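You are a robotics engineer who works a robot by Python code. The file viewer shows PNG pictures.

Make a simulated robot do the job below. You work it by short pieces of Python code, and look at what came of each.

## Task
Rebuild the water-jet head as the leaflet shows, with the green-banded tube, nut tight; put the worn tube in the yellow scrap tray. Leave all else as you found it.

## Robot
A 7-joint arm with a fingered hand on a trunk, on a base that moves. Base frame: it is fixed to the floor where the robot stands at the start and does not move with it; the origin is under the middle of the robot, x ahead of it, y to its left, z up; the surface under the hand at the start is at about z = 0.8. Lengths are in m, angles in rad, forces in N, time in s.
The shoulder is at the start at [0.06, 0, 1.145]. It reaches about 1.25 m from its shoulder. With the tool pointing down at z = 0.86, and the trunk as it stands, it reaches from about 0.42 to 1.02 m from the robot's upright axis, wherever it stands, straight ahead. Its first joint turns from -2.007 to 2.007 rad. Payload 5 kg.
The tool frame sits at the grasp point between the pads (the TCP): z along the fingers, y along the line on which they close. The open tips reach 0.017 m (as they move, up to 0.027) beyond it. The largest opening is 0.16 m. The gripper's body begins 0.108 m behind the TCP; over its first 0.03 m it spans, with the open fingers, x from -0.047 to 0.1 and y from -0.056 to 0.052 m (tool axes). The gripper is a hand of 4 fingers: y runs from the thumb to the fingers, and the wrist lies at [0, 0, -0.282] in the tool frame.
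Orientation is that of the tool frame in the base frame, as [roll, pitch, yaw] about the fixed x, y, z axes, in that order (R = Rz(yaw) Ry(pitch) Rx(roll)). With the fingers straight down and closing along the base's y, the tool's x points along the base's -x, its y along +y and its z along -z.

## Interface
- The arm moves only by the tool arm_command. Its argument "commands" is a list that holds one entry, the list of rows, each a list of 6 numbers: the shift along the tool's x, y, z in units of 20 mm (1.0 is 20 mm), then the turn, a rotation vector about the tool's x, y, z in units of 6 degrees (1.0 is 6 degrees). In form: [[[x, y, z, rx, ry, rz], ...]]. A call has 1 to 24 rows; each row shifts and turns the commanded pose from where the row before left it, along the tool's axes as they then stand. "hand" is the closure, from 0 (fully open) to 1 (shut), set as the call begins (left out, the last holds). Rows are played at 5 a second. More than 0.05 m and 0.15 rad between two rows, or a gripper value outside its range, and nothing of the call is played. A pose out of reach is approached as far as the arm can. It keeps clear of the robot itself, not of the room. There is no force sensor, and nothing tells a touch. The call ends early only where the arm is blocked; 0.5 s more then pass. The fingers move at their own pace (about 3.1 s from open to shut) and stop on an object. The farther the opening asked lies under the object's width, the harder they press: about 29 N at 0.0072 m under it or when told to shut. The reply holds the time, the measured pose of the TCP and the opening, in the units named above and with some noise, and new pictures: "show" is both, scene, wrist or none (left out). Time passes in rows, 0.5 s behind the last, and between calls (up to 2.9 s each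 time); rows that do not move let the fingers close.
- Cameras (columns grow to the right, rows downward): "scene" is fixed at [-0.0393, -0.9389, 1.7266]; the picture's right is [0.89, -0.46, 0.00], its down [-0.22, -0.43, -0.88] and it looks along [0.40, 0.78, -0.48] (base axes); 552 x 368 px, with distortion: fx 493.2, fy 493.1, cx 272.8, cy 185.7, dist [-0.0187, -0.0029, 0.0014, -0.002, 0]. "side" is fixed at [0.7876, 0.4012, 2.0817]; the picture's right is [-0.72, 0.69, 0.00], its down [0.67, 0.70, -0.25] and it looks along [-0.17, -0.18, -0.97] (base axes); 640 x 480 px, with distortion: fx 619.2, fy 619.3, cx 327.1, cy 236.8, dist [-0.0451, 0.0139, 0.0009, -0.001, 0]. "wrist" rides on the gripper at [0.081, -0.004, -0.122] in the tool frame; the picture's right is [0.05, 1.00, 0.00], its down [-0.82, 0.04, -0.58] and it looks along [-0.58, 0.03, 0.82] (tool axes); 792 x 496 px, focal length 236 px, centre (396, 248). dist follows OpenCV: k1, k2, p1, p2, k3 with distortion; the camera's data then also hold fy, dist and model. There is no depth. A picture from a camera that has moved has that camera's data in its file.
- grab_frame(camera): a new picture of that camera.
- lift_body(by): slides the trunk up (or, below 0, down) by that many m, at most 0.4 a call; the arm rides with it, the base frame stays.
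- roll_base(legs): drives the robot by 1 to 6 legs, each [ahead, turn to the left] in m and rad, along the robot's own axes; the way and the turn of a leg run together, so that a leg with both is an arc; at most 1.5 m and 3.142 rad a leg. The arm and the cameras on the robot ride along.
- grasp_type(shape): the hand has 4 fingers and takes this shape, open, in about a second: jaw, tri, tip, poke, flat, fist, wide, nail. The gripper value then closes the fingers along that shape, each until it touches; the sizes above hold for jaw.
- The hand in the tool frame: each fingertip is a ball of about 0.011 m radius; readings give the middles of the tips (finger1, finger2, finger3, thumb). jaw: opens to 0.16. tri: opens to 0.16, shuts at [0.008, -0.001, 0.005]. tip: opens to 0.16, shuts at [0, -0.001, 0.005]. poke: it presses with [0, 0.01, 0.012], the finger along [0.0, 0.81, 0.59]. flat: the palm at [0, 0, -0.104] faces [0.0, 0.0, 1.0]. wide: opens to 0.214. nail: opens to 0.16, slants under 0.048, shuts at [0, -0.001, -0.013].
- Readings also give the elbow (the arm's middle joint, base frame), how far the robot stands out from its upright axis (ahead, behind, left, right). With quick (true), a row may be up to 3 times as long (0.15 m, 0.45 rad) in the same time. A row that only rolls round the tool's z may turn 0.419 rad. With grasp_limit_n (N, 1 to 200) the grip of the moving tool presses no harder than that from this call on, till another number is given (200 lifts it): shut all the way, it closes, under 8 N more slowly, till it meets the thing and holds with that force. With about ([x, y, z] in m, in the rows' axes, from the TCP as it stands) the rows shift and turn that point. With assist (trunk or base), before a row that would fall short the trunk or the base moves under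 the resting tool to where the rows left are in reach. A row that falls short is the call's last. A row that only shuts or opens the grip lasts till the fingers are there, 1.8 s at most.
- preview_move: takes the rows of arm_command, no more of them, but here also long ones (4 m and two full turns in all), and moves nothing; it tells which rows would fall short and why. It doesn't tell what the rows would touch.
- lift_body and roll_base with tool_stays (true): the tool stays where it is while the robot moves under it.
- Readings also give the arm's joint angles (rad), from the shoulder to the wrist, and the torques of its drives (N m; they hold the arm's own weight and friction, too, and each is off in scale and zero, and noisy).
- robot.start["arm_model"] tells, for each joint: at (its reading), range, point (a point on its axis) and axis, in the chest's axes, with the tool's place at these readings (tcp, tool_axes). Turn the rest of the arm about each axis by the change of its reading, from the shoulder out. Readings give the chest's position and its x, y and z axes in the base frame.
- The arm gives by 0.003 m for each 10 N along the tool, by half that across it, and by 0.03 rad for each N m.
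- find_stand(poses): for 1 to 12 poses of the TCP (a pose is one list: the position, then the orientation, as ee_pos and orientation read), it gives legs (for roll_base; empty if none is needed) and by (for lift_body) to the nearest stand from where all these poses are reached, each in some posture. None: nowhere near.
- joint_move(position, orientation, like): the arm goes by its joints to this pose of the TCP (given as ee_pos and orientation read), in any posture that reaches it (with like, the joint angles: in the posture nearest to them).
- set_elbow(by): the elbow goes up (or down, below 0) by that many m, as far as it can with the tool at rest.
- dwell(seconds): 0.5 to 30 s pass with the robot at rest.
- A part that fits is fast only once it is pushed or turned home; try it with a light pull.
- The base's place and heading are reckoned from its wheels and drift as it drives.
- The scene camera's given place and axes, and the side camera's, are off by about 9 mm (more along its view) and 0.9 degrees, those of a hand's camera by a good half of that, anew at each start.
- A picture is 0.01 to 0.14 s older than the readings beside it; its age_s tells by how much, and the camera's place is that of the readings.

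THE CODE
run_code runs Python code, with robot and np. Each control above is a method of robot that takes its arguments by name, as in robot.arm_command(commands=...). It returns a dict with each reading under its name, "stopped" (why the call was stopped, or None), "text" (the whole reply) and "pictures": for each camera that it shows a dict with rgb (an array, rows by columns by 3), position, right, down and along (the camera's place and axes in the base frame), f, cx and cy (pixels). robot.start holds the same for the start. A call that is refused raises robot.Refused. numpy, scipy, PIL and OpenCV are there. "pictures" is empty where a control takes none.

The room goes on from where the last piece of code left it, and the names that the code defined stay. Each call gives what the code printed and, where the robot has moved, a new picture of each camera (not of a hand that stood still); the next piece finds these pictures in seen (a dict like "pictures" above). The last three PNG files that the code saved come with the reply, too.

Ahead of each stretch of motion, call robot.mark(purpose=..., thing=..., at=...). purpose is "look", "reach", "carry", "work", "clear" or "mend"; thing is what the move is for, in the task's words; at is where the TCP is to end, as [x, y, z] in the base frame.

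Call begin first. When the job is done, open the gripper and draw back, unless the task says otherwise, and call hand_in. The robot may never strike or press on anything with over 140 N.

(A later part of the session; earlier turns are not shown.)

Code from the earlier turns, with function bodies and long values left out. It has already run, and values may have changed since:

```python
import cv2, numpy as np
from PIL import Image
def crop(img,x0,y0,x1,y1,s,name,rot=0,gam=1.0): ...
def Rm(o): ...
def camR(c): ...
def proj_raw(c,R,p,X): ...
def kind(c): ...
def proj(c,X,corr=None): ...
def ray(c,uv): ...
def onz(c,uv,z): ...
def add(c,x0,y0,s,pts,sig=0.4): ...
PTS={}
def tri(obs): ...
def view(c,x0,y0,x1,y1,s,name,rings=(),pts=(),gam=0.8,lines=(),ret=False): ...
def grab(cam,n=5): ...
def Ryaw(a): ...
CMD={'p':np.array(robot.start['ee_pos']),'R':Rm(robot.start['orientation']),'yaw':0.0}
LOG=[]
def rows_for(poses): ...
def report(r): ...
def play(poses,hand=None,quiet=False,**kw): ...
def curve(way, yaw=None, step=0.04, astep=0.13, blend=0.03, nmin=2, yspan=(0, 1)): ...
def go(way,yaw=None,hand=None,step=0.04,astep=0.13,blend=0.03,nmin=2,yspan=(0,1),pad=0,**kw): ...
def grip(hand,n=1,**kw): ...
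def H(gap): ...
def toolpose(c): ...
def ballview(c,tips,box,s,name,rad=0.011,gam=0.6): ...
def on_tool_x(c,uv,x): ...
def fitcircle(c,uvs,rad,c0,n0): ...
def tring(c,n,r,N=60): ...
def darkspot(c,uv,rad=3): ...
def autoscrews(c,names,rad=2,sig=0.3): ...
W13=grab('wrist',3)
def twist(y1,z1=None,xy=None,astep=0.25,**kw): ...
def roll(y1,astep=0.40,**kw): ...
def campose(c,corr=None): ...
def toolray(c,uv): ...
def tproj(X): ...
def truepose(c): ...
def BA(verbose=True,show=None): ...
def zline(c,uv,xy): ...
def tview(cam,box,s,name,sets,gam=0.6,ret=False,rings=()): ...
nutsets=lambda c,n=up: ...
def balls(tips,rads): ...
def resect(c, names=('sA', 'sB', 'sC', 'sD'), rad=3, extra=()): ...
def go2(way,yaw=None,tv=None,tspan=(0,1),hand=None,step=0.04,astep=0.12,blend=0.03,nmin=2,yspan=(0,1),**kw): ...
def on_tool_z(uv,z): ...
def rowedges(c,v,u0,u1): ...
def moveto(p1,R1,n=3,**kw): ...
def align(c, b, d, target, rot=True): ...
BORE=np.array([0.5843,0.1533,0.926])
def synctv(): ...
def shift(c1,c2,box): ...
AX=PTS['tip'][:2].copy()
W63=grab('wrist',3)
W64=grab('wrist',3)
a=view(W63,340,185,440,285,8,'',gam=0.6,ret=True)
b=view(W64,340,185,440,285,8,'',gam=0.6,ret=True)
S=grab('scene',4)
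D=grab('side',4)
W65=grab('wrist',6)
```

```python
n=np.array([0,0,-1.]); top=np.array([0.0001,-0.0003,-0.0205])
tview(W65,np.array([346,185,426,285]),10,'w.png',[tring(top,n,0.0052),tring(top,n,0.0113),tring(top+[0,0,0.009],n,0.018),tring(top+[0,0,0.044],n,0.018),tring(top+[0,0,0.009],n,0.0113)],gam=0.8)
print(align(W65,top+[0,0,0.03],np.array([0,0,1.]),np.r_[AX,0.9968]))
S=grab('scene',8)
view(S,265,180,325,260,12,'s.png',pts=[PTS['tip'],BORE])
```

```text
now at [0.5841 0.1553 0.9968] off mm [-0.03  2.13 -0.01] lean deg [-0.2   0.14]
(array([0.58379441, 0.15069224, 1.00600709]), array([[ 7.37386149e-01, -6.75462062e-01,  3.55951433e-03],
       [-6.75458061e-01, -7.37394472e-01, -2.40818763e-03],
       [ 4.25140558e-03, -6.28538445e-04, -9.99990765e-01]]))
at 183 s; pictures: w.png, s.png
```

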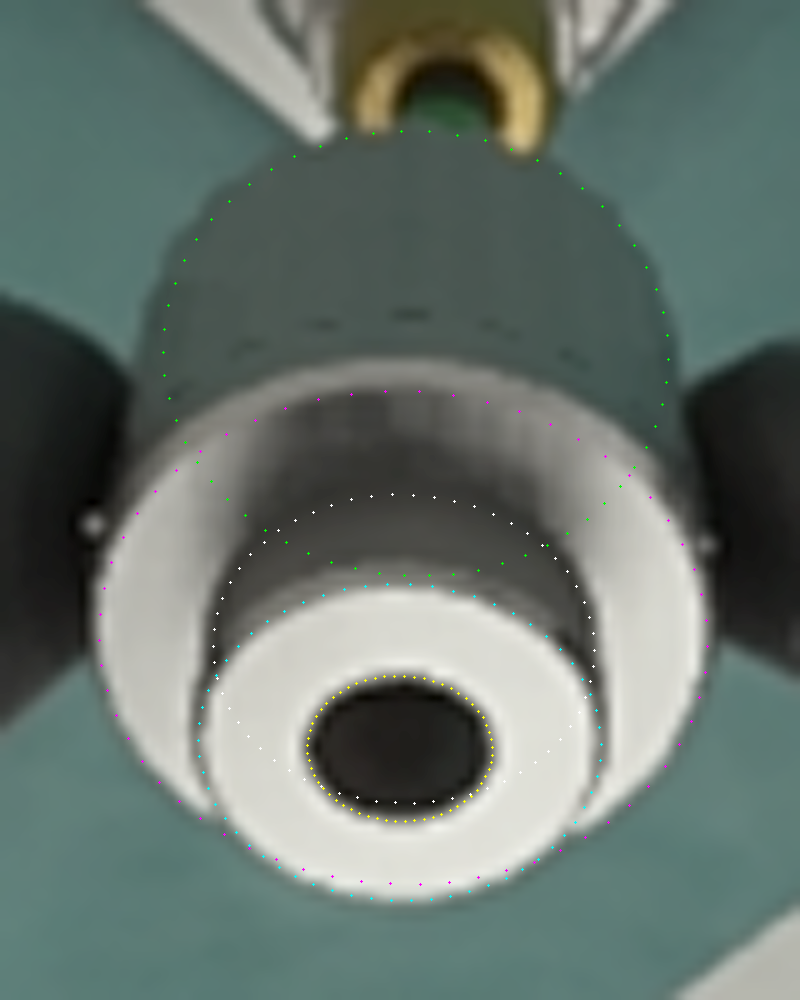

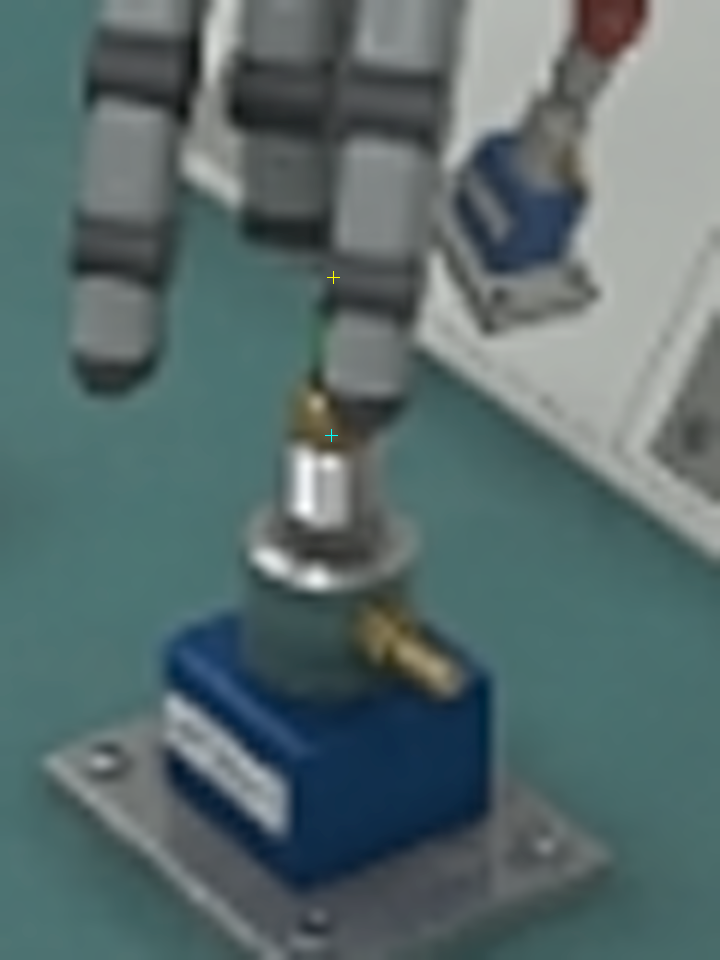

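```python
view(W65,360,140,420,210,14,'w.png',gam=0.7,rings=[(AX[0],AX[1],0.940,0.0075),(AX[0],AX[1],0.940,0.0045),(AX[0],AX[1],0.926,0.012),(AX[0],AX[1],0.926,0.010),(AX[0],AX[1],0.892,0.021)])
for c,r in LOG:
    if r and abs(c['p'][0]-0.584)<0.004 and abs(c['p'][1]-0.153)<0.004 and c['p'][2]<0.99 and r['time']<100 if 'time' in r else False:
        print(round(r['time'],1),np.round(c['p'],4),round(c['yaw'],2),np.round(r['ee_pos'],4))
print(list(LOG[-1][1].keys()))
```

```text
['stopped', 'text', 't', 'ee_pos', 'orientation', 'finger_gap', 'shape', 'fingertips', 'joint angles', 'joint torques', 'elbow', "joints allow a turn about the tool's z of", 'trunk travel left (down, up)', 'robot x, y, heading', 'stands out', 'chest position', 'chest axes', 'pictures']
at 183 s; pictures: w.png
```

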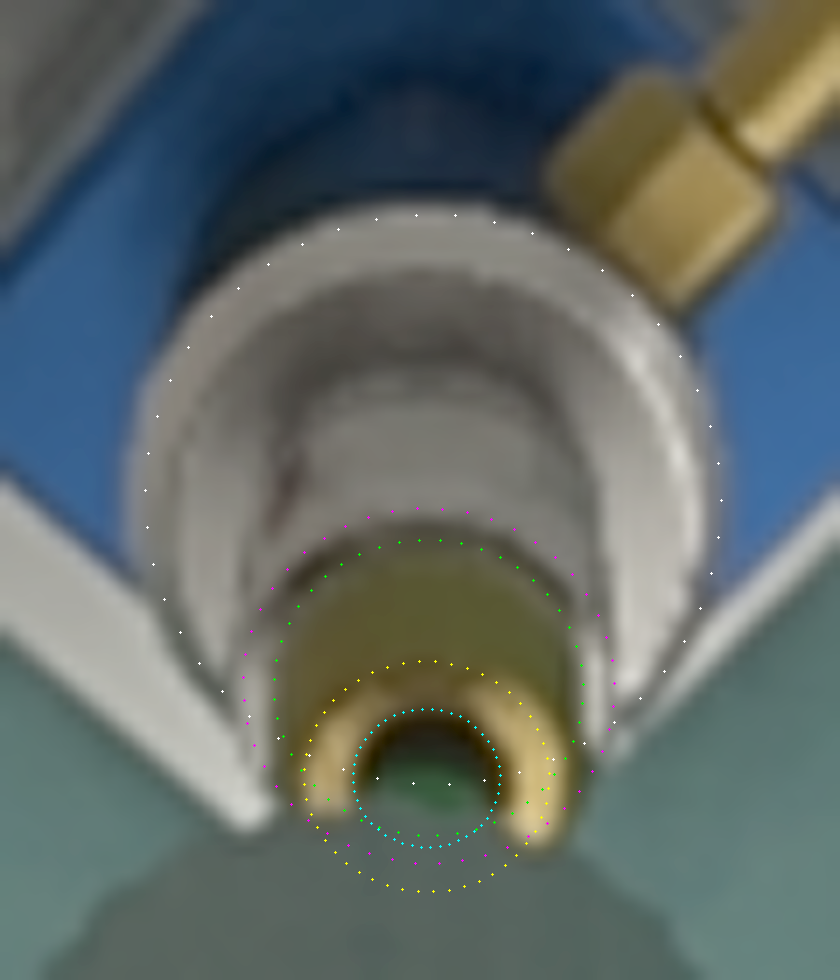

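```python
for c,r in LOG:
    if r and abs(c['p'][0]-0.584)<0.004 and abs(c['p'][1]-0.153)<0.004 and c['p'][2]<0.99 and r['t']<100:
        print(round(r['t'],1),np.round(c['p'],4),round(c['yaw'],2),np.round(r['ee_pos'],4),np.round(r['joint torques'],2),r['finger_gap'])
r=go([(0.5839,0.1513,0.99),(0.5839,0.1513,0.956)],step=0.012,blend=0.01)
W66=grab('wrist',6); resect(W66,('sD','sC','sA'))
print(align(W66,top+[0,0,0.044],np.array([0,0,1.]),np.r_[AX,0.9325]))
tview(W66,np.array([336,160,436,290]),8,'w.png',[tring(top,n,0.0052),tring(top,n,0.0113),tring(top+[0,0,0.009],n,0.018),tring(top+[0,0,0.044],n,0.018)],gam=0.8)
```

```text
3.5 [0.5835 0.1522 0.968 ] 0.0 [0.5825 0.1526 0.9664] [  0.34 -30.96   3.91 -12.     0.13  -0.21   0.  ] 0.0749
5.2 [0.5845 0.1515 0.968 ] 0.0 [0.5846 0.1516 0.9667] [ 2.000e-02 -2.997e+01  4.470e+00 -1.244e+01  1.600e-01 -1.500e-01
  0.000e+00] 0.0429
11.6 [0.5845 0.152  0.957 ] 0.0 [0.5833 0.1533 0.9576] [ 5.000e-02 -3.091e+01  4.090e+00 -1.198e+01  1.100e-01 -2.400e-01
  1.000e-02] 0.0714
13.5 [0.5845 0.152  0.957 ] 0.0 [0.5835 0.153  0.9576] [  0.37 -30.77   4.86 -12.15   0.2   -0.26  -0.04] 0.036
14.6 [0.5845 0.152  0.957 ] 0.0 [0.5832 0.152  0.9566] [ -0.95 -33.19   7.24 -13.98   0.51  -0.72  -0.11] 0.0272
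16.3 [0.5845 0.152  0.971 ] 0.0 [0.5838 0.1516 0.9707] [ -0.62 -29.36   6.27 -12.33   0.59  -0.62  -0.05] 0.0058
33.6 [0.5852 0.1528 0.932 ] -3.8 [0.5838 0.1526 0.9305] [ 6.300e-01 -3.162e+01 -5.230e+00 -1.104e+01  0.000e+00 -8.000e-02
 -1.000e-02] 0.0503
35.3 [0.5852 0.1528 0.932 ] -3.8 [0.5838 0.1528 0.93  ] [ 1.190e+00 -3.106e+01 -7.050e+00 -1.068e+01 -3.600e-01  3.600e-01
  2.000e-02] 0.0334
37.2 [0.5857 0.1533 0.932 ] -3.8 [0.5836 0.1529 0.9303] [  1.23 -33.59  -5.01 -13.87   0.    -1.29   0.05] 0.0327
41.4 [0.5852 0.1536 0.935 ] -3.1 [0.5845 0.1546 0.9334] [ 4.800e-01 -3.257e+01  1.491e+01 -1.241e+01  3.200e-01 -4.700e-01
 -2.000e-02] 0.0318
42.8 [0.5852 0.1533 0.9375] 1.6 [0.5854 0.1539 0.9339] [ 1.730e+00 -3.582e+01  2.147e+01 -1.486e+01 -9.000e-01 -3.400e-01
 -1.000e-02] 0.031
43.9 [0.5855 0.1533 0.9345] 2.45 [0.5858 0.1537 0.9354] [ 3.800e-01 -3.115e+01  1.676e+01 -9.320e+00  2.300e-01 -5.000e-02
 -1.000e-02] 0.0517
48.2 [0.5855 0.1533 0.9345] 2.45 [0.5852 0.1524 0.9353] [  1.   -31.    -4.8  -11.25   0.    -0.05  -0.04] 0.0573
49.9 [0.5855 0.1533 0.9345] -3.8 [0.585  0.1525 0.9348] [  0.45 -31.7   -3.5  -12.13   0.26  -0.41  -0.06] 0.0339
53.5 [0.5852 0.1533 0.9385] -3.8 [0.5855 0.1528 0.9361] [ -0.11 -35.57  10.46 -17.98  -0.12  -2.27  -0.05] 0.0333
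56.0 [0.5844 0.1536 0.9395] 0.0 [0.5854 0.1541 0.9372] [ -0.48 -33.34  21.35 -10.46   0.53   0.21  -0.08] 0.0331
57.1 [0.585  0.1534 0.9365] 2.45 [0.5854 0.1546 0.9373] [ 6.600e-01 -3.058e+01  1.705e+01 -9.590e+00  1.500e-01  3.000e-02
  0.000e+00] 0.0492
61.2 [0.585  0.1534 0.9365] 2.45 [0.5857 0.1545 0.9369] [ 4.700e-01 -3.073e+01 -3.550e+00 -1.142e+01  4.000e-02 -1.600e-01
 -2.000e-02] 0.0549
63.6 [0.585  0.1534 0.9365] -3.8 [0.5852 0.153  0.9361] [  1.77 -33.24  -5.7  -12.09  -0.2    0.19  -0.04] 0.03
67.2 [0.5844 0.1534 0.94  ] -3.8 [0.5843 0.1525 0.9378] [ 2.800e-01 -3.516e+01  9.800e+00 -1.577e+01  1.000e-01 -9.300e-01
 -1.000e-02] 0.0294
69.7 [0.5844 0.1536 0.9412] 0.0 [0.5849 0.1527 0.9394] [  0.47 -33.66  21.52 -12.72  -0.18  -0.54   0.  ] 0.0292
71.4 [0.585  0.1534 0.938 ] 2.45 [0.5858 0.1546 0.9379] [  0.07 -29.95  16.18 -10.11   0.06  -0.08   0.  ] 0.0533
75.6 [0.585  0.1534 0.938 ] 2.45 [0.5856 0.1532 0.9372] [ 1.410e+00 -2.988e+01 -4.120e+00 -1.155e+01  9.000e-02 -2.000e-02
 -2.000e-02] 0.0537
78.0 [0.585  0.1534 0.938 ] -3.8 [0.5839 0.1536 0.9371] [  0.19 -33.66  -4.21 -13.63   0.24  -0.39  -0.07] 0.0321
81.7 [0.5844 0.1534 0.9418] -3.8 [0.5849 0.1528 0.9426] [ 1.200e-01 -3.097e+01  7.130e+00 -1.279e+01  2.100e-01 -4.200e-01
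 -1.000e-02] 0.0322
92.8 [0.5842 0.1524 0.975 ] 0.0 [0.5851 0.1517 0.977 ] [  0.33 -29.32   6.58 -12.57   0.12  -0.29   0.  ] 0.0531
94.0 [0.5837 0.153  0.9372] 0.0 [0.5862 0.1534 0.9386] [  0.84 -31.13   7.31 -11.19   0.1   -0.31  -0.05] 0.0301
94.7 [0.5829 0.1533 0.9347] 0.0 [0.5844 0.1555 0.9361] [ 3.300e-01 -3.136e+01  6.880e+00 -1.116e+01  1.400e-01 -1.700e-01
  1.000e-02] 0.0311
96.6 [0.5829 0.1533 0.9347] 0.0 [0.5843 0.1544 0.936 ] [  0.04 -29.6    7.16 -10.91   0.27  -0.3   -0.05] 0.0215
98.4 [0.5829 0.1533 0.9477] 0.0 [0.5842 0.1535 0.948 ] [ 5.800e-01 -2.983e+01  7.010e+00 -1.200e+01  2.600e-01 -1.800e-01
 -1.000e-02] 0.0158
t 184.4 stop None pos [0.5857 0.1514 0.9544] err mm [ 1.8  0.1 -1.6] rot err [ 0.0023  0.0033 -0.0084] gap 0.0331
   tips [[0.0295, 0.0943, 0.0049], [0.0005, 0.0252, 0.0059], [-0.0301, 0.0941, 0.0049], [0.0, -0.0276, 0.0027]]
   q [0.637, 0.812, 1.213, 2.098, -0.962, 0.969, -2.843] tau [0.53, -31.25, 19.65, -10.16, 0.06, -0.15, 0.02]
resect rms px 0.03 TCP [0.5849 0.1522 0.9556] tilt [-0.0078  0.0054] cmd [0.5839 0.1513 0.956 ]
now at [0.585  0.1525 0.9321] off mm [ 0.84 -0.74 -0.4 ] lean deg [-0.45  0.31]
(array([0.58287683, 0.15217137, 0.95640099]), array([[ 0.73735673, -0.67545799,  0.00784509],
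       [-0.67543776, -0.73739728, -0.00539275],
       [ 0.00942752, -0.00132249, -0.99995469]]))
at 184 s; pictures: scene, wrist, side, w.png
```

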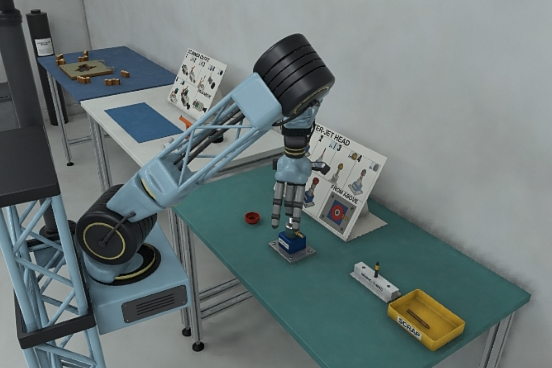

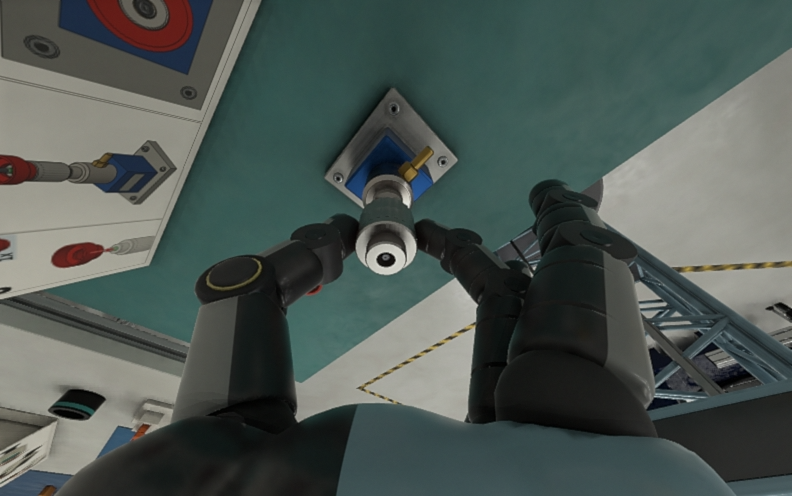

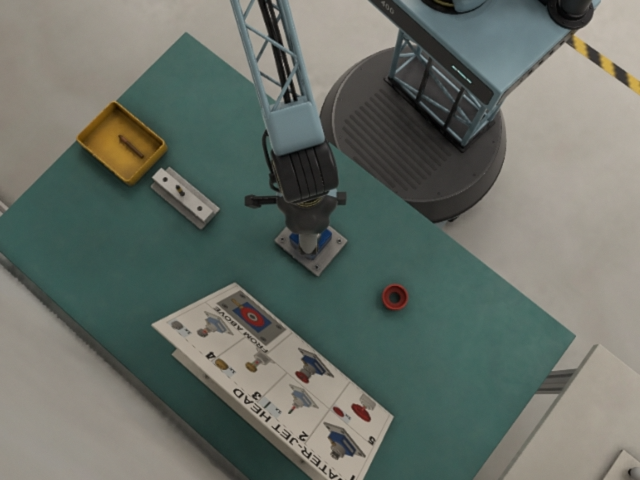

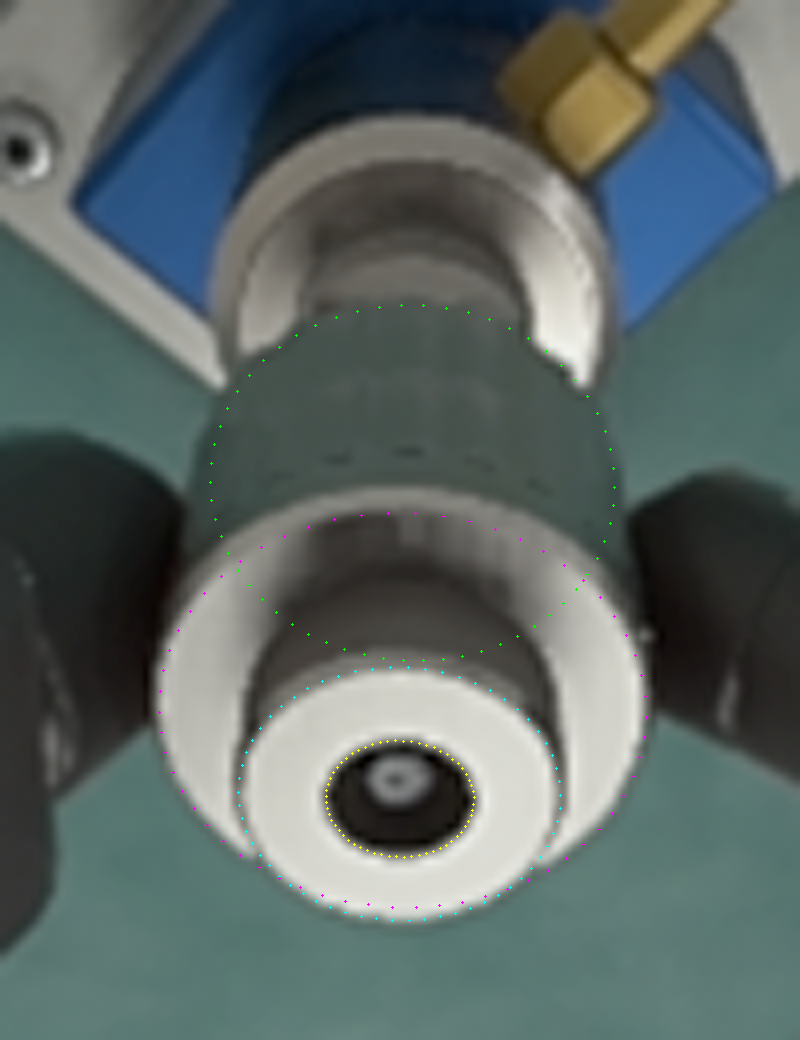

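```python
r=go([(0.5833,0.1520,0.951),(0.5833,0.1521,0.9385)],step=0.006,blend=0.003)
W67=grab('wrist',6); resect(W67,('sD','sC','sA'))
print(align(W67,top+[0,0,0.044],np.array([0,0,1.]),np.r_[AX,0.9165]))
tview(W67,np.array([336,160,436,290]),8,'w.png',[tring(top,n,0.0052),tring(top,n,0.0113),tring(top+[0,0,0.009],n,0.018),tring(top+[0,0,0.044],n,0.018)],gam=0.8)
```

```text
t 185.7 stop None pos [0.5841 0.1531 0.9404] err mm [0.8 1.  1.9] rot err [ 0.0009  0.0019 -0.0094] gap 0.0332
   tips [[0.0295, 0.0943, 0.0049], [0.0005, 0.0252, 0.0059], [-0.0301, 0.0941, 0.0049], [0.0, -0.0276, 0.0027]]
   q [0.616, 0.824, 1.183, 2.105, -0.988, 0.946, -2.82] tau [-1.14, -28.89, 18.46, -7.64, 0.74, -0.36, 0.0]
resect rms px 0.05 TCP [0.5835 0.153  0.941 ] tilt [-0.0027  0.0046] cmd [0.5833 0.1521 0.9385]
now at [0.5837 0.1533 0.9175] off mm [-0.39  0.06  0.99] lean deg [-0.16  0.27]
(array([0.5836274 , 0.15214459, 0.93751021]), array([[ 0.73738673, -0.67546534,  0.00271752],
       [-0.67545123, -0.73739002, -0.00464703],
       [ 0.00514278,  0.00159111, -0.99998551]]))
at 186 s; pictures: scene, wrist, side, w.png
```

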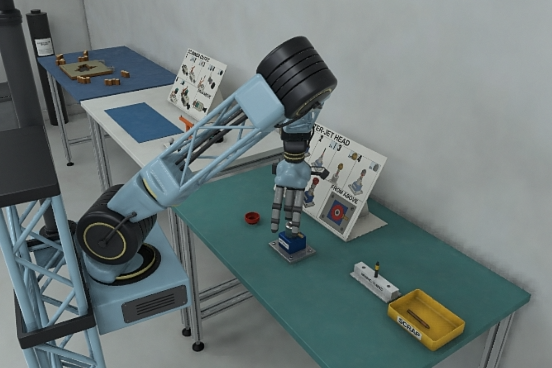

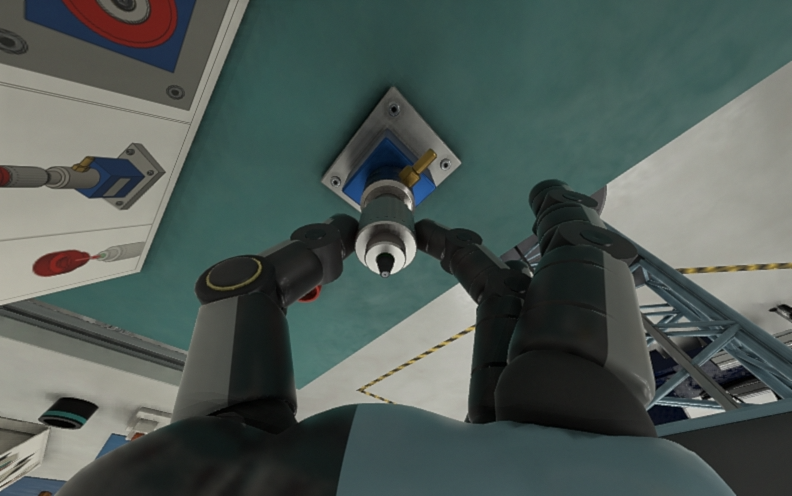

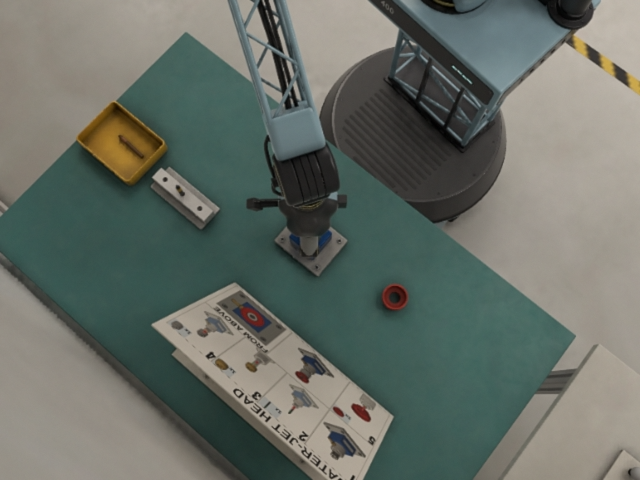

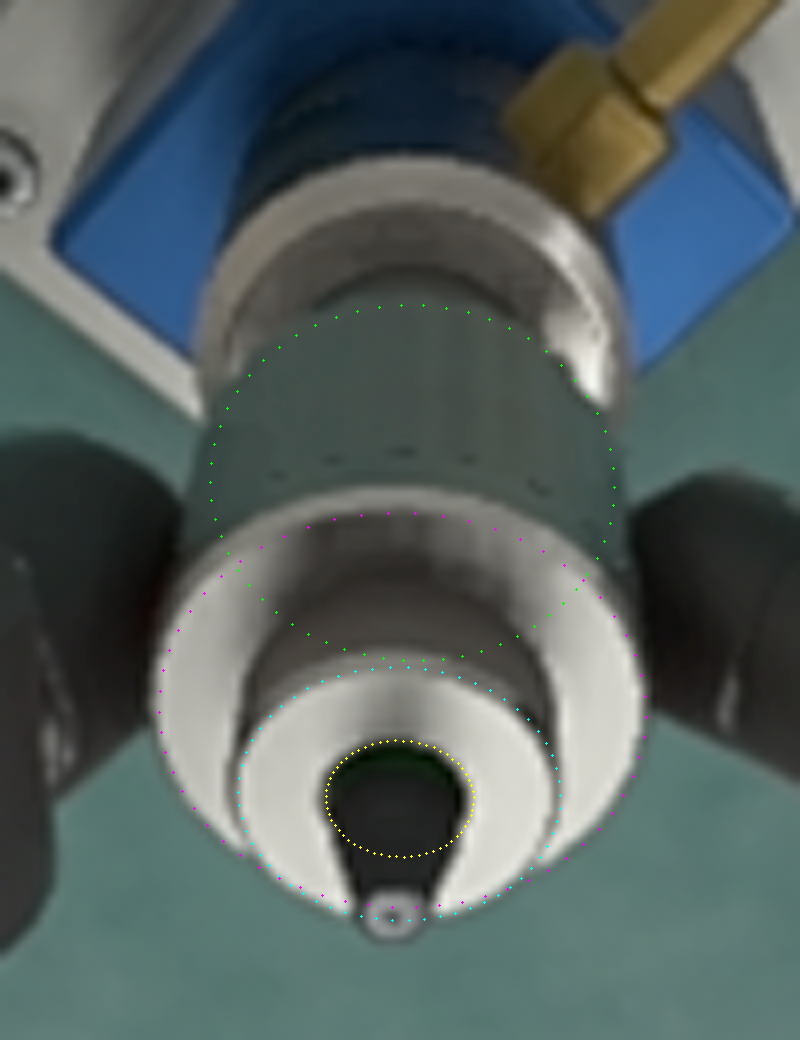

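```python
robot.mark(purpose='work',thing='screw the nut tight',at=[0.5843,0.1532,0.936])
r=twist(-3.8,z1=0.9372,xy=(0.5843,0.1532),astep=0.30)
W68=grab('wrist',6); resect(W68,('sD','sC','sA'))
def nutview(cs,name='w.png',box=(336,160,436,290),s=6):
    ims=[tview(c,np.array(box),s,name,[tring(top,n,0.0052),tring(top,n,0.0113)],gam=0.8,ret=True) for c in cs]
    Image.fromarray(np.hstack(ims)).save(name)
nutview([W67,W68])
```

```text
t 190.7 stop None pos [0.5849 0.1515 0.9382] err mm [ 0.6 -1.7  1. ] rot err [-0.0042  0.002  -0.0106] gap 0.0331
   tips [[0.0295, 0.0943, 0.0049], [0.0005, 0.0252, 0.0059], [-0.0301, 0.0941, 0.0049], [0.0, -0.0276, 0.0027]]
   q [-0.527, 0.457, -0.286, 2.103, 0.213, 0.611, 2.332] tau [-1.13, -30.53, -0.41, -12.74, 0.67, -0.74, -0.06]
resect rms px 0.04 TCP [0.584  0.1539 0.9387] tilt [-0.0021 -0.0041] cmd [0.5843 0.1532 0.9372]
at 191 s; pictures: scene, wrist, side, w.png
```

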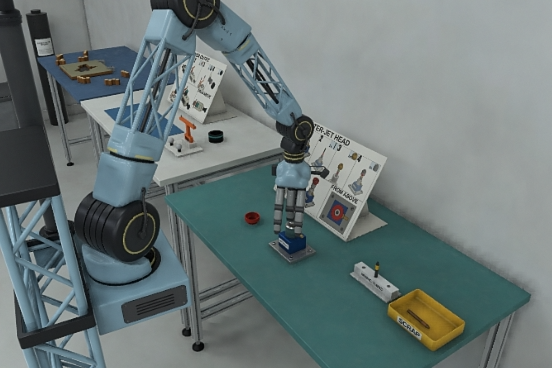

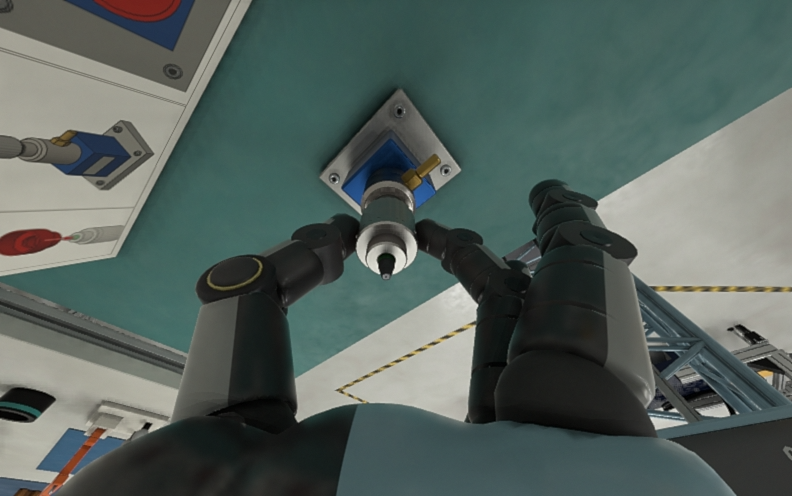

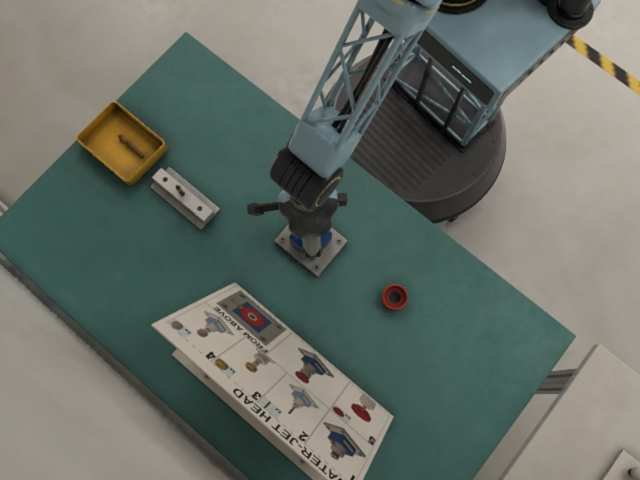

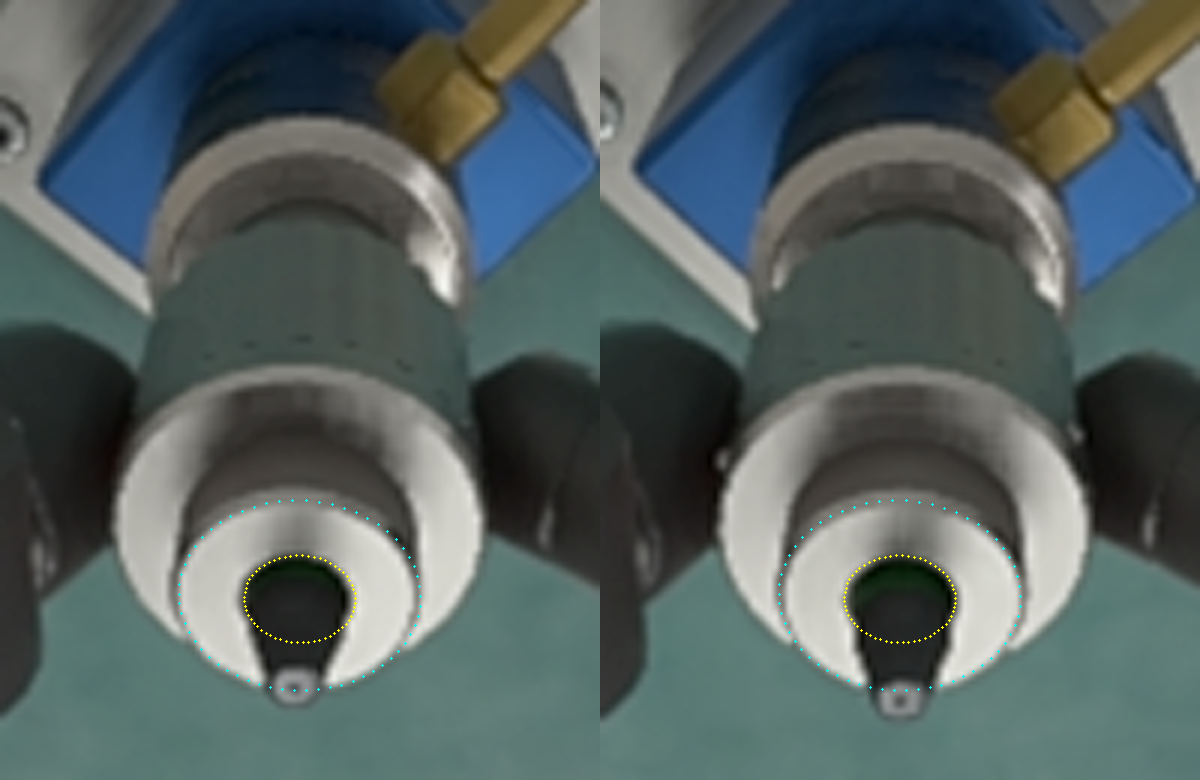

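```python
def regrip(z,y=2.45,xy=(0.5839,0.1526)):
    p0=CMD['p'].copy(); p1=np.r_[xy,z]
    play([(p0+(p1-p0)*t,CMD['R'].copy()) for t in (0.3,0.7,1.0)],H(0.054),quiet=True)
    roll(y)
    return grip(1.0,1)
r=regrip(0.9375)
W69=grab('wrist',5); resect(W69,('sD','sC','sA'))
r=twist(-3.8,z1=0.9352,xy=(0.5843,0.1528),astep=0.30)
W70=grab('wrist',6); resect(W70,('sD','sC','sA'))
nutview([W69,W70])
```

```text
t 196.6 stop None pos [0.585  0.1528 0.9369] err mm [ 1.1  0.2 -0.6] rot err [ 0.0005 -0.0004 -0.0024] gap 0.0537
   tips [[0.0305, 0.1243, -0.0156], [-0.0001, 0.0388, 0.0063], [-0.0307, 0.1246, -0.0151], [0.0, -0.0387, 0.0042]]
   q [0.62, 0.84, 1.194, 2.105, -1.011, 0.956, -2.864] tau [0.01, -31.35, 18.54, -8.77, 0.22, -0.12, -0.03]
t 199.1 stop None pos [0.5853 0.1531 0.9368] err mm [ 1.4  0.5 -0.7] rot err [-0.0006  0.0018 -0.0024] gap 0.0321
   tips [[0.0305, 0.0958, 0.0044], [0.0002, 0.0261, 0.0061], [-0.0303, 0.0983, 0.0031], [0.0002, -0.0273, 0.0026]]
   q [0.616, 0.84, 1.19, 2.103, -1.009, 0.958, -2.859] tau [0.55, -31.88, 20.12, -9.61, 0.14, -0.17, -0.03]
resect rms px 0.06 TCP [0.5844 0.1539 0.9366] tilt [-0.0023  0.0013] cmd [0.5839 0.1526 0.9375]
t 204.1 stop None pos [0.5849 0.1535 0.9361] err mm [0.6 0.7 0.9] rot err [ 0.0014  0.0027 -0.0016] gap 0.0319
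   tips [[0.03, 0.0943, 0.0041], [0.0002, 0.0261, 0.0061], [-0.0296, 0.0938, 0.0043], [0.0002, -0.0273, 0.0026]]
   q [-0.522, 0.463, -0.284, 2.103, 0.223, 0.606, 2.314] tau [-0.17, -32.94, -2.98, -12.97, 0.22, -0.44, -0.02]
resect rms px 0.06 TCP [0.5849 0.1539 0.9363] tilt [-0.0067  0.0016] cmd [0.5843 0.1528 0.9352]
at 204 s; pictures: scene, wrist, side, w.png
```

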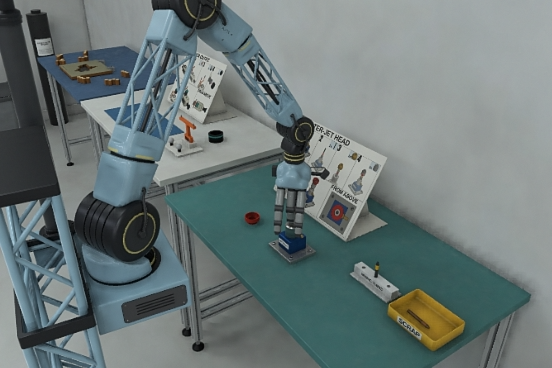

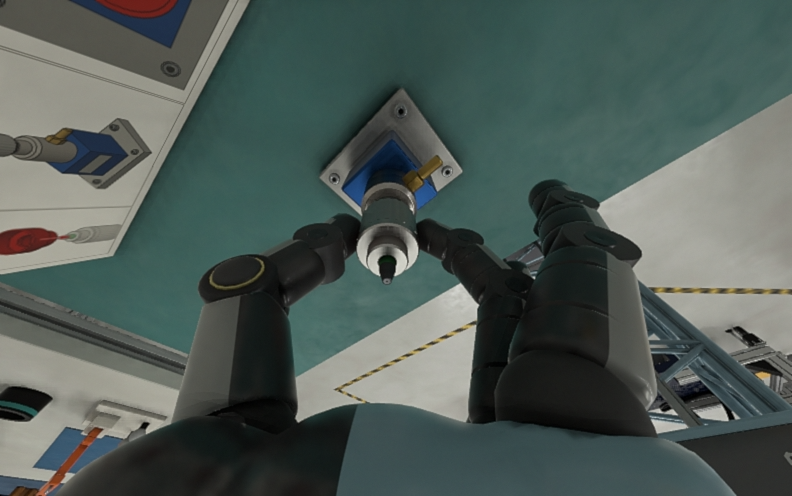

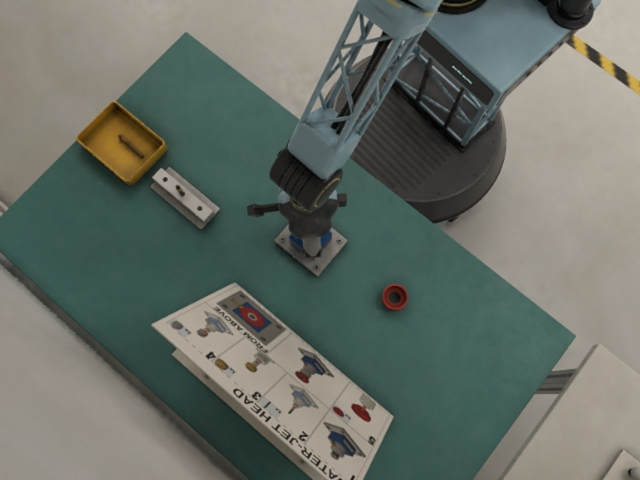

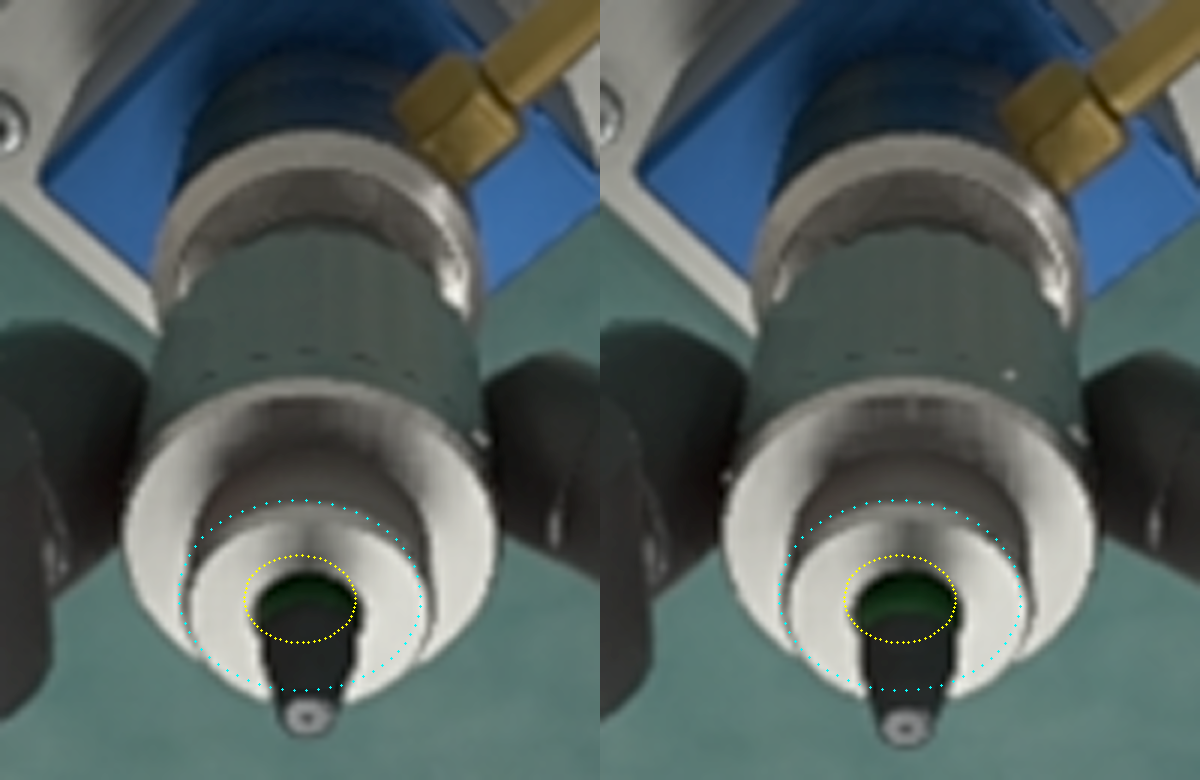

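```python
r=regrip(0.9358,xy=(0.5836,0.1522))
W71=grab('wrist',5); resect(W71,('sD','sC','sA'))
r=twist(-3.8,z1=0.9338,xy=(0.5840,0.1526),astep=0.30)
W72=grab('wrist',6); resect(W72,('sD','sC','sA'))
nutview([W71,W72])
```

```text
t 210.8 stop None pos [0.5842 0.1535 0.9357] err mm [ 0.6  1.3 -0.1] rot err [-0.0003  0.0003  0.0016] gap 0.0549
   tips [[0.0294, 0.1246, -0.0153], [-0.0002, 0.038, 0.0058], [-0.0302, 0.1252, -0.0147], [0.0002, -0.0396, 0.004]]
   q [0.618, 0.841, 1.189, 2.108, -1.014, 0.951, -2.861] tau [0.23, -31.17, 18.69, -9.07, 0.11, -0.04, 0.0]
t 212.3 stop None pos [0.5841 0.1533 0.9352] err mm [ 0.5  1.1 -0.6] rot err [-0.0003  0.0003  0.0016] gap 0.0342
   tips [[0.0295, 0.1191, -0.0102], [-0.0001, 0.0248, 0.0047], [-0.03, 0.1182, -0.0101], [0.0007, -0.0289, 0.0029]]
   q [0.618, 0.841, 1.187, 2.108, -1.014, 0.951, -2.861] tau [0.23, -31.22, 19.74, -9.73, 0.06, -0.15, -0.03]
resect rms px 0.04 TCP [0.5833 0.1531 0.9357] tilt [-0.0001  0.0004] cmd [0.5836 0.1522 0.9358]
t 217.3 stop None pos [0.583  0.1516 0.9346] err mm [-1.  -1.   0.8] rot err [-0.0017 -0.0012 -0.0046] gap 0.0334
   tips [[0.0306, 0.0952, 0.005], [-0.0001, 0.0248, 0.0047], [-0.0296, 0.0938, 0.0042], [0.0003, -0.0278, 0.0031]]
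   q [-0.515, 0.463, -0.274, 2.108, 0.213, 0.595, 2.325] tau [-0.28, -30.77, -1.63, -11.49, 0.23, 0.04, -0.06]
resect rms px 0.05 TCP [0.5834 0.1533 0.9338] tilt [0.0021 0.0006] cmd [0.584  0.1526 0.9338]
at 217 s; pictures: scene, wrist, side, w.png
```

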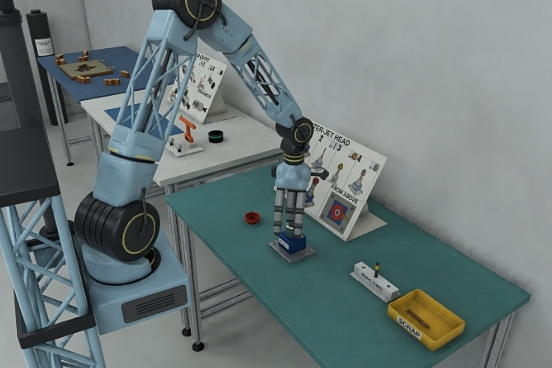

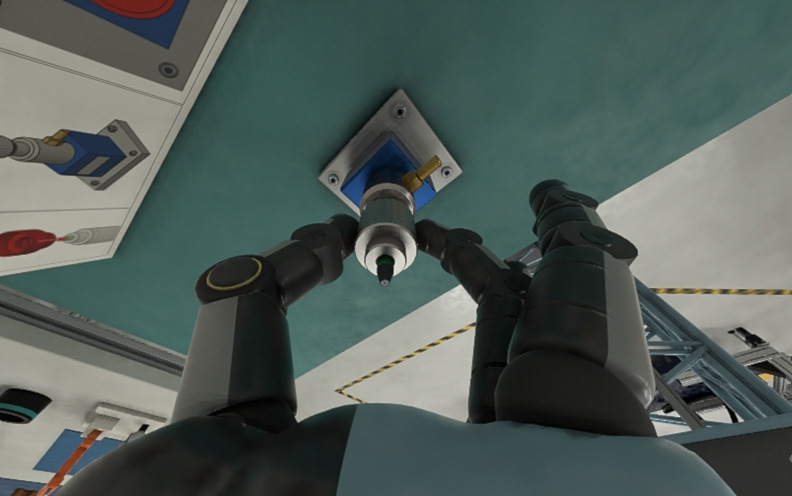

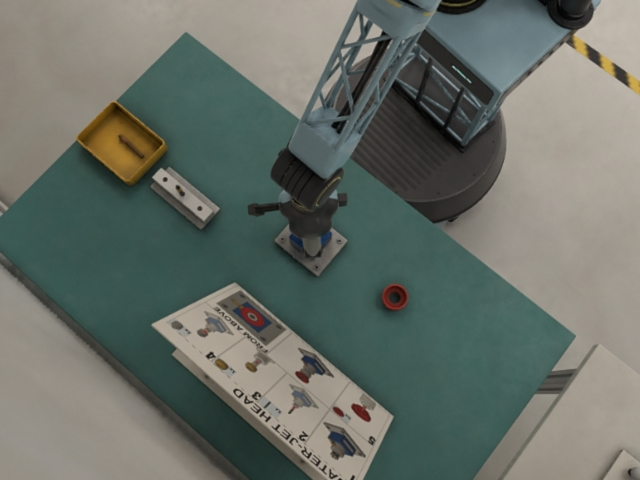

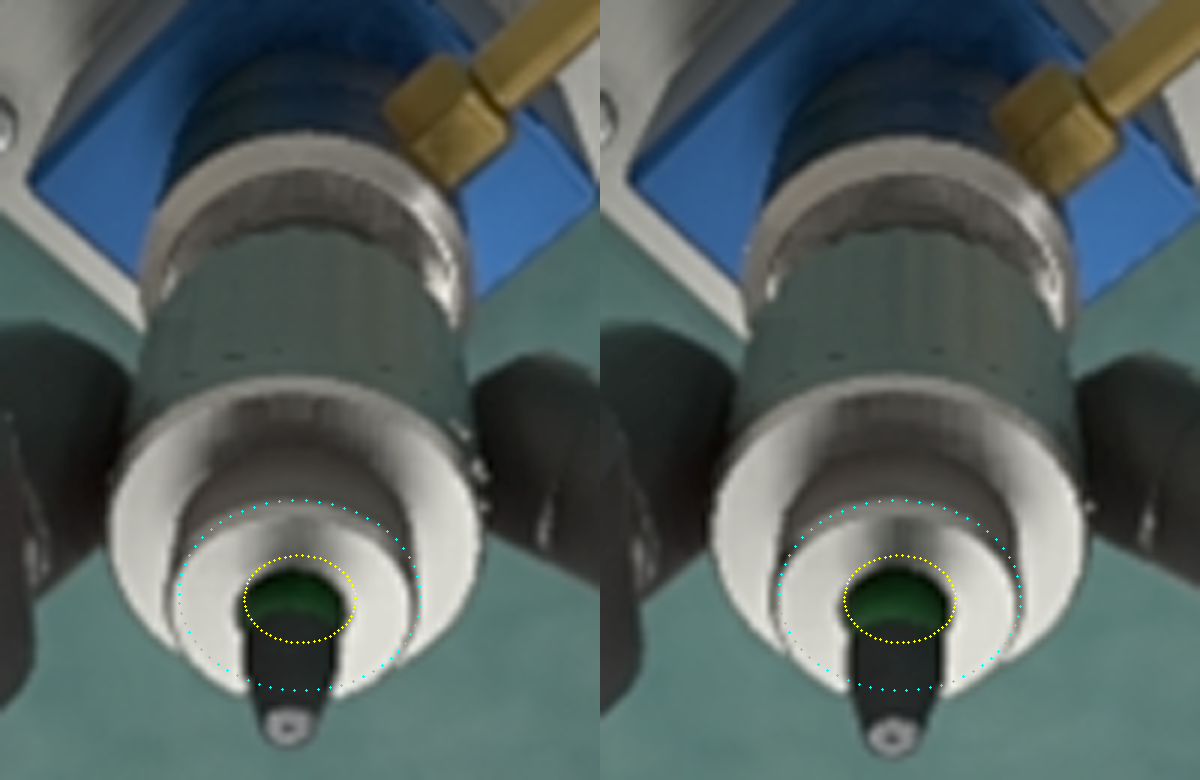

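```python
r=regrip(0.9345,xy=(0.5840,0.1523))
W73=grab('wrist',6); resect(W73,('sD','sC','sA'))
r=twist(1.25,z1=0.9338,xy=(0.5840,0.1526),astep=0.2)
W74=grab('wrist',6)
nutview([W13,W73,W74],s=5)
```

```text
t 223.3 stop None pos [0.5843 0.1531 0.9349] err mm [0.3 0.8 0.4] rot err [ 0.0026 -0.0009  0.0076] gap 0.0543
   tips [[0.0304, 0.1228, -0.0132], [0.0004, 0.0372, 0.0058], [-0.0293, 0.1251, -0.0148], [0.0004, -0.0396, 0.004]]
   q [0.62, 0.845, 1.19, 2.108, -1.018, 0.953, -2.866] tau [0.13, -31.7, 18.81, -8.89, 0.22, -0.1, -0.05]
t 225.2 stop None pos [0.5851 0.1537 0.9343] err mm [ 1.1  1.4 -0.2] rot err [0.0024 0.0019 0.0006] gap 0.0324
   tips [[0.0294, 0.1036, 0.0007], [-0.0007, 0.0258, 0.0048], [-0.0295, 0.1089, -0.0032], [0.0002, -0.0282, 0.0033]]
   q [0.618, 0.845, 1.189, 2.108, -1.018, 0.951, -2.861] tau [0.61, -31.49, 19.17, -9.36, 0.24, 0.33, -0.02]
resect rms px 0.04 TCP [0.5839 0.1536 0.9343] tilt [-0.0023  0.004 ] cmd [0.584  0.1523 0.9345]
t 227.2 stop None pos [0.5852 0.1537 0.9341] err mm [1.2 1.1 0.3] rot err [-0.0011 -0.0034  0.0186] gap 0.0321
   tips [[0.0295, 0.1043, 0.001], [0.0006, 0.0265, 0.0057], [-0.0297, 0.0944, 0.0053], [0.0002, -0.0282, 0.0033]]
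   q [0.482, 0.672, 0.962, 2.11, -0.81, 0.784, -1.84] tau [2.59, -30.6, 12.38, -9.72, 0.69, 0.93, 0.32]
at 227 s; pictures: scene, wrist, side, w.png
```

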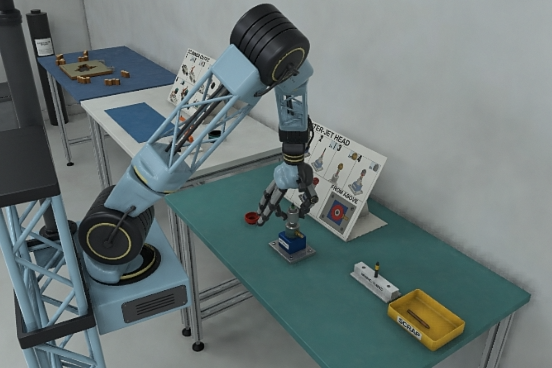

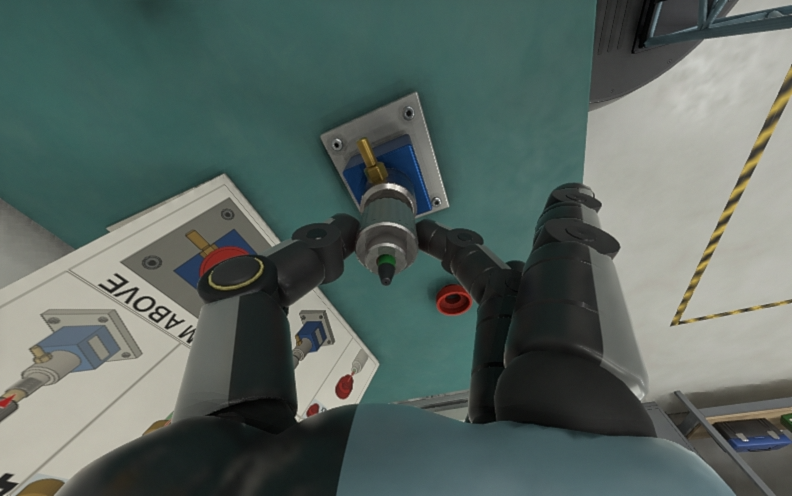

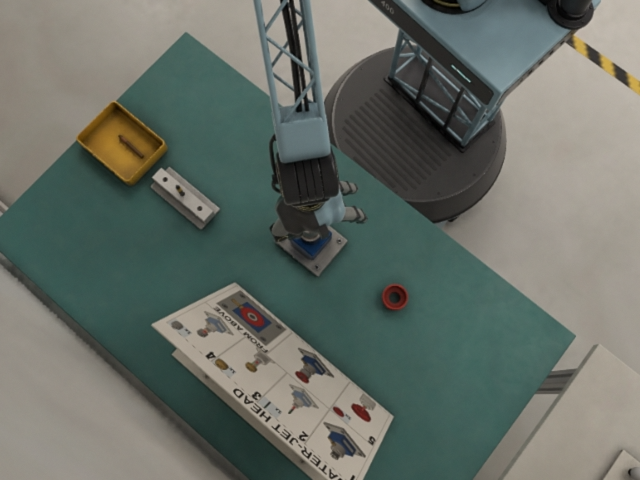

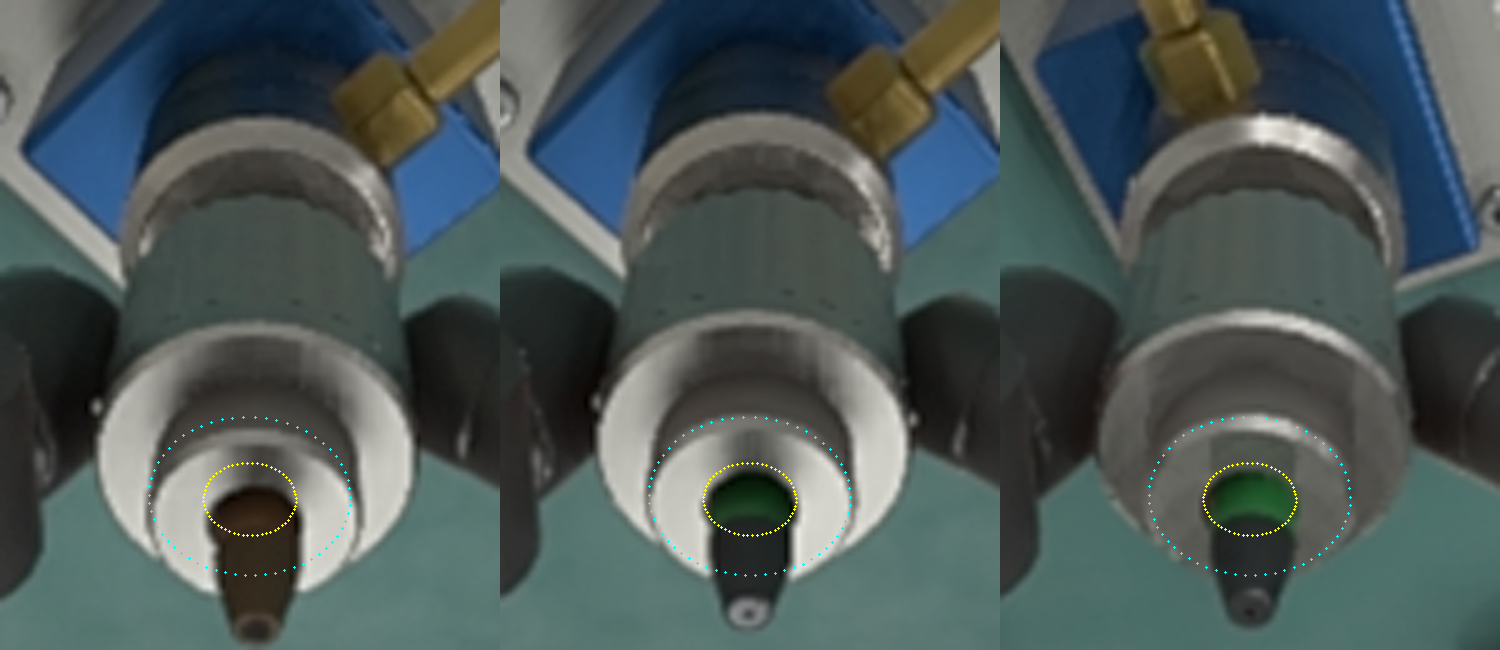

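```python
def holec(c,uv0=(386.3,262)):
    pass
def unwrap(c,cx=0.0,cy=0.0,z0=-0.014,z1=0.027,r=0.0182,A=80):
    th=np.radians(np.arange(-A,A+0.01,0.125)); zz=np.linspace(z0,z1,200)
    T,Z=np.meshgrid(th,zz); X=np.stack([cx+r*np.cos(T),cy+r*np.sin(T),Z],-1).reshape(-1,3)
    uv=(tproj(X)-0.5).reshape(T.shape+(2,)).astype(np.float32)
    im=cv2.remap(c['rgb'].astype(np.float32),uv[...,0],uv[...,1],cv2.INTER_CUBIC).mean(2)
    return im
def enh(im):
    b=cv2.GaussianBlur(im,(0,0),sigmaX=60,sigmaY=3); return np.clip(128+(im-b)*14,0,255).astype(np.uint8)
W74=grab('wrist',16)
Image.fromarray(np.vstack([enh(unwrap(c)) for c in (W13,W72,W73,W74)])).save('u.png')
print([np.round(robot.grab_frame(camera='wrist').get('joint torques',[0]*7),2) for i in range(3)])
```

```text
[array([0, 0, 0, 0, 0, 0, 0]), array([0, 0, 0, 0, 0, 0, 0]), array([0, 0, 0, 0, 0, 0, 0])]
at 227 s; pictures: u.png
```

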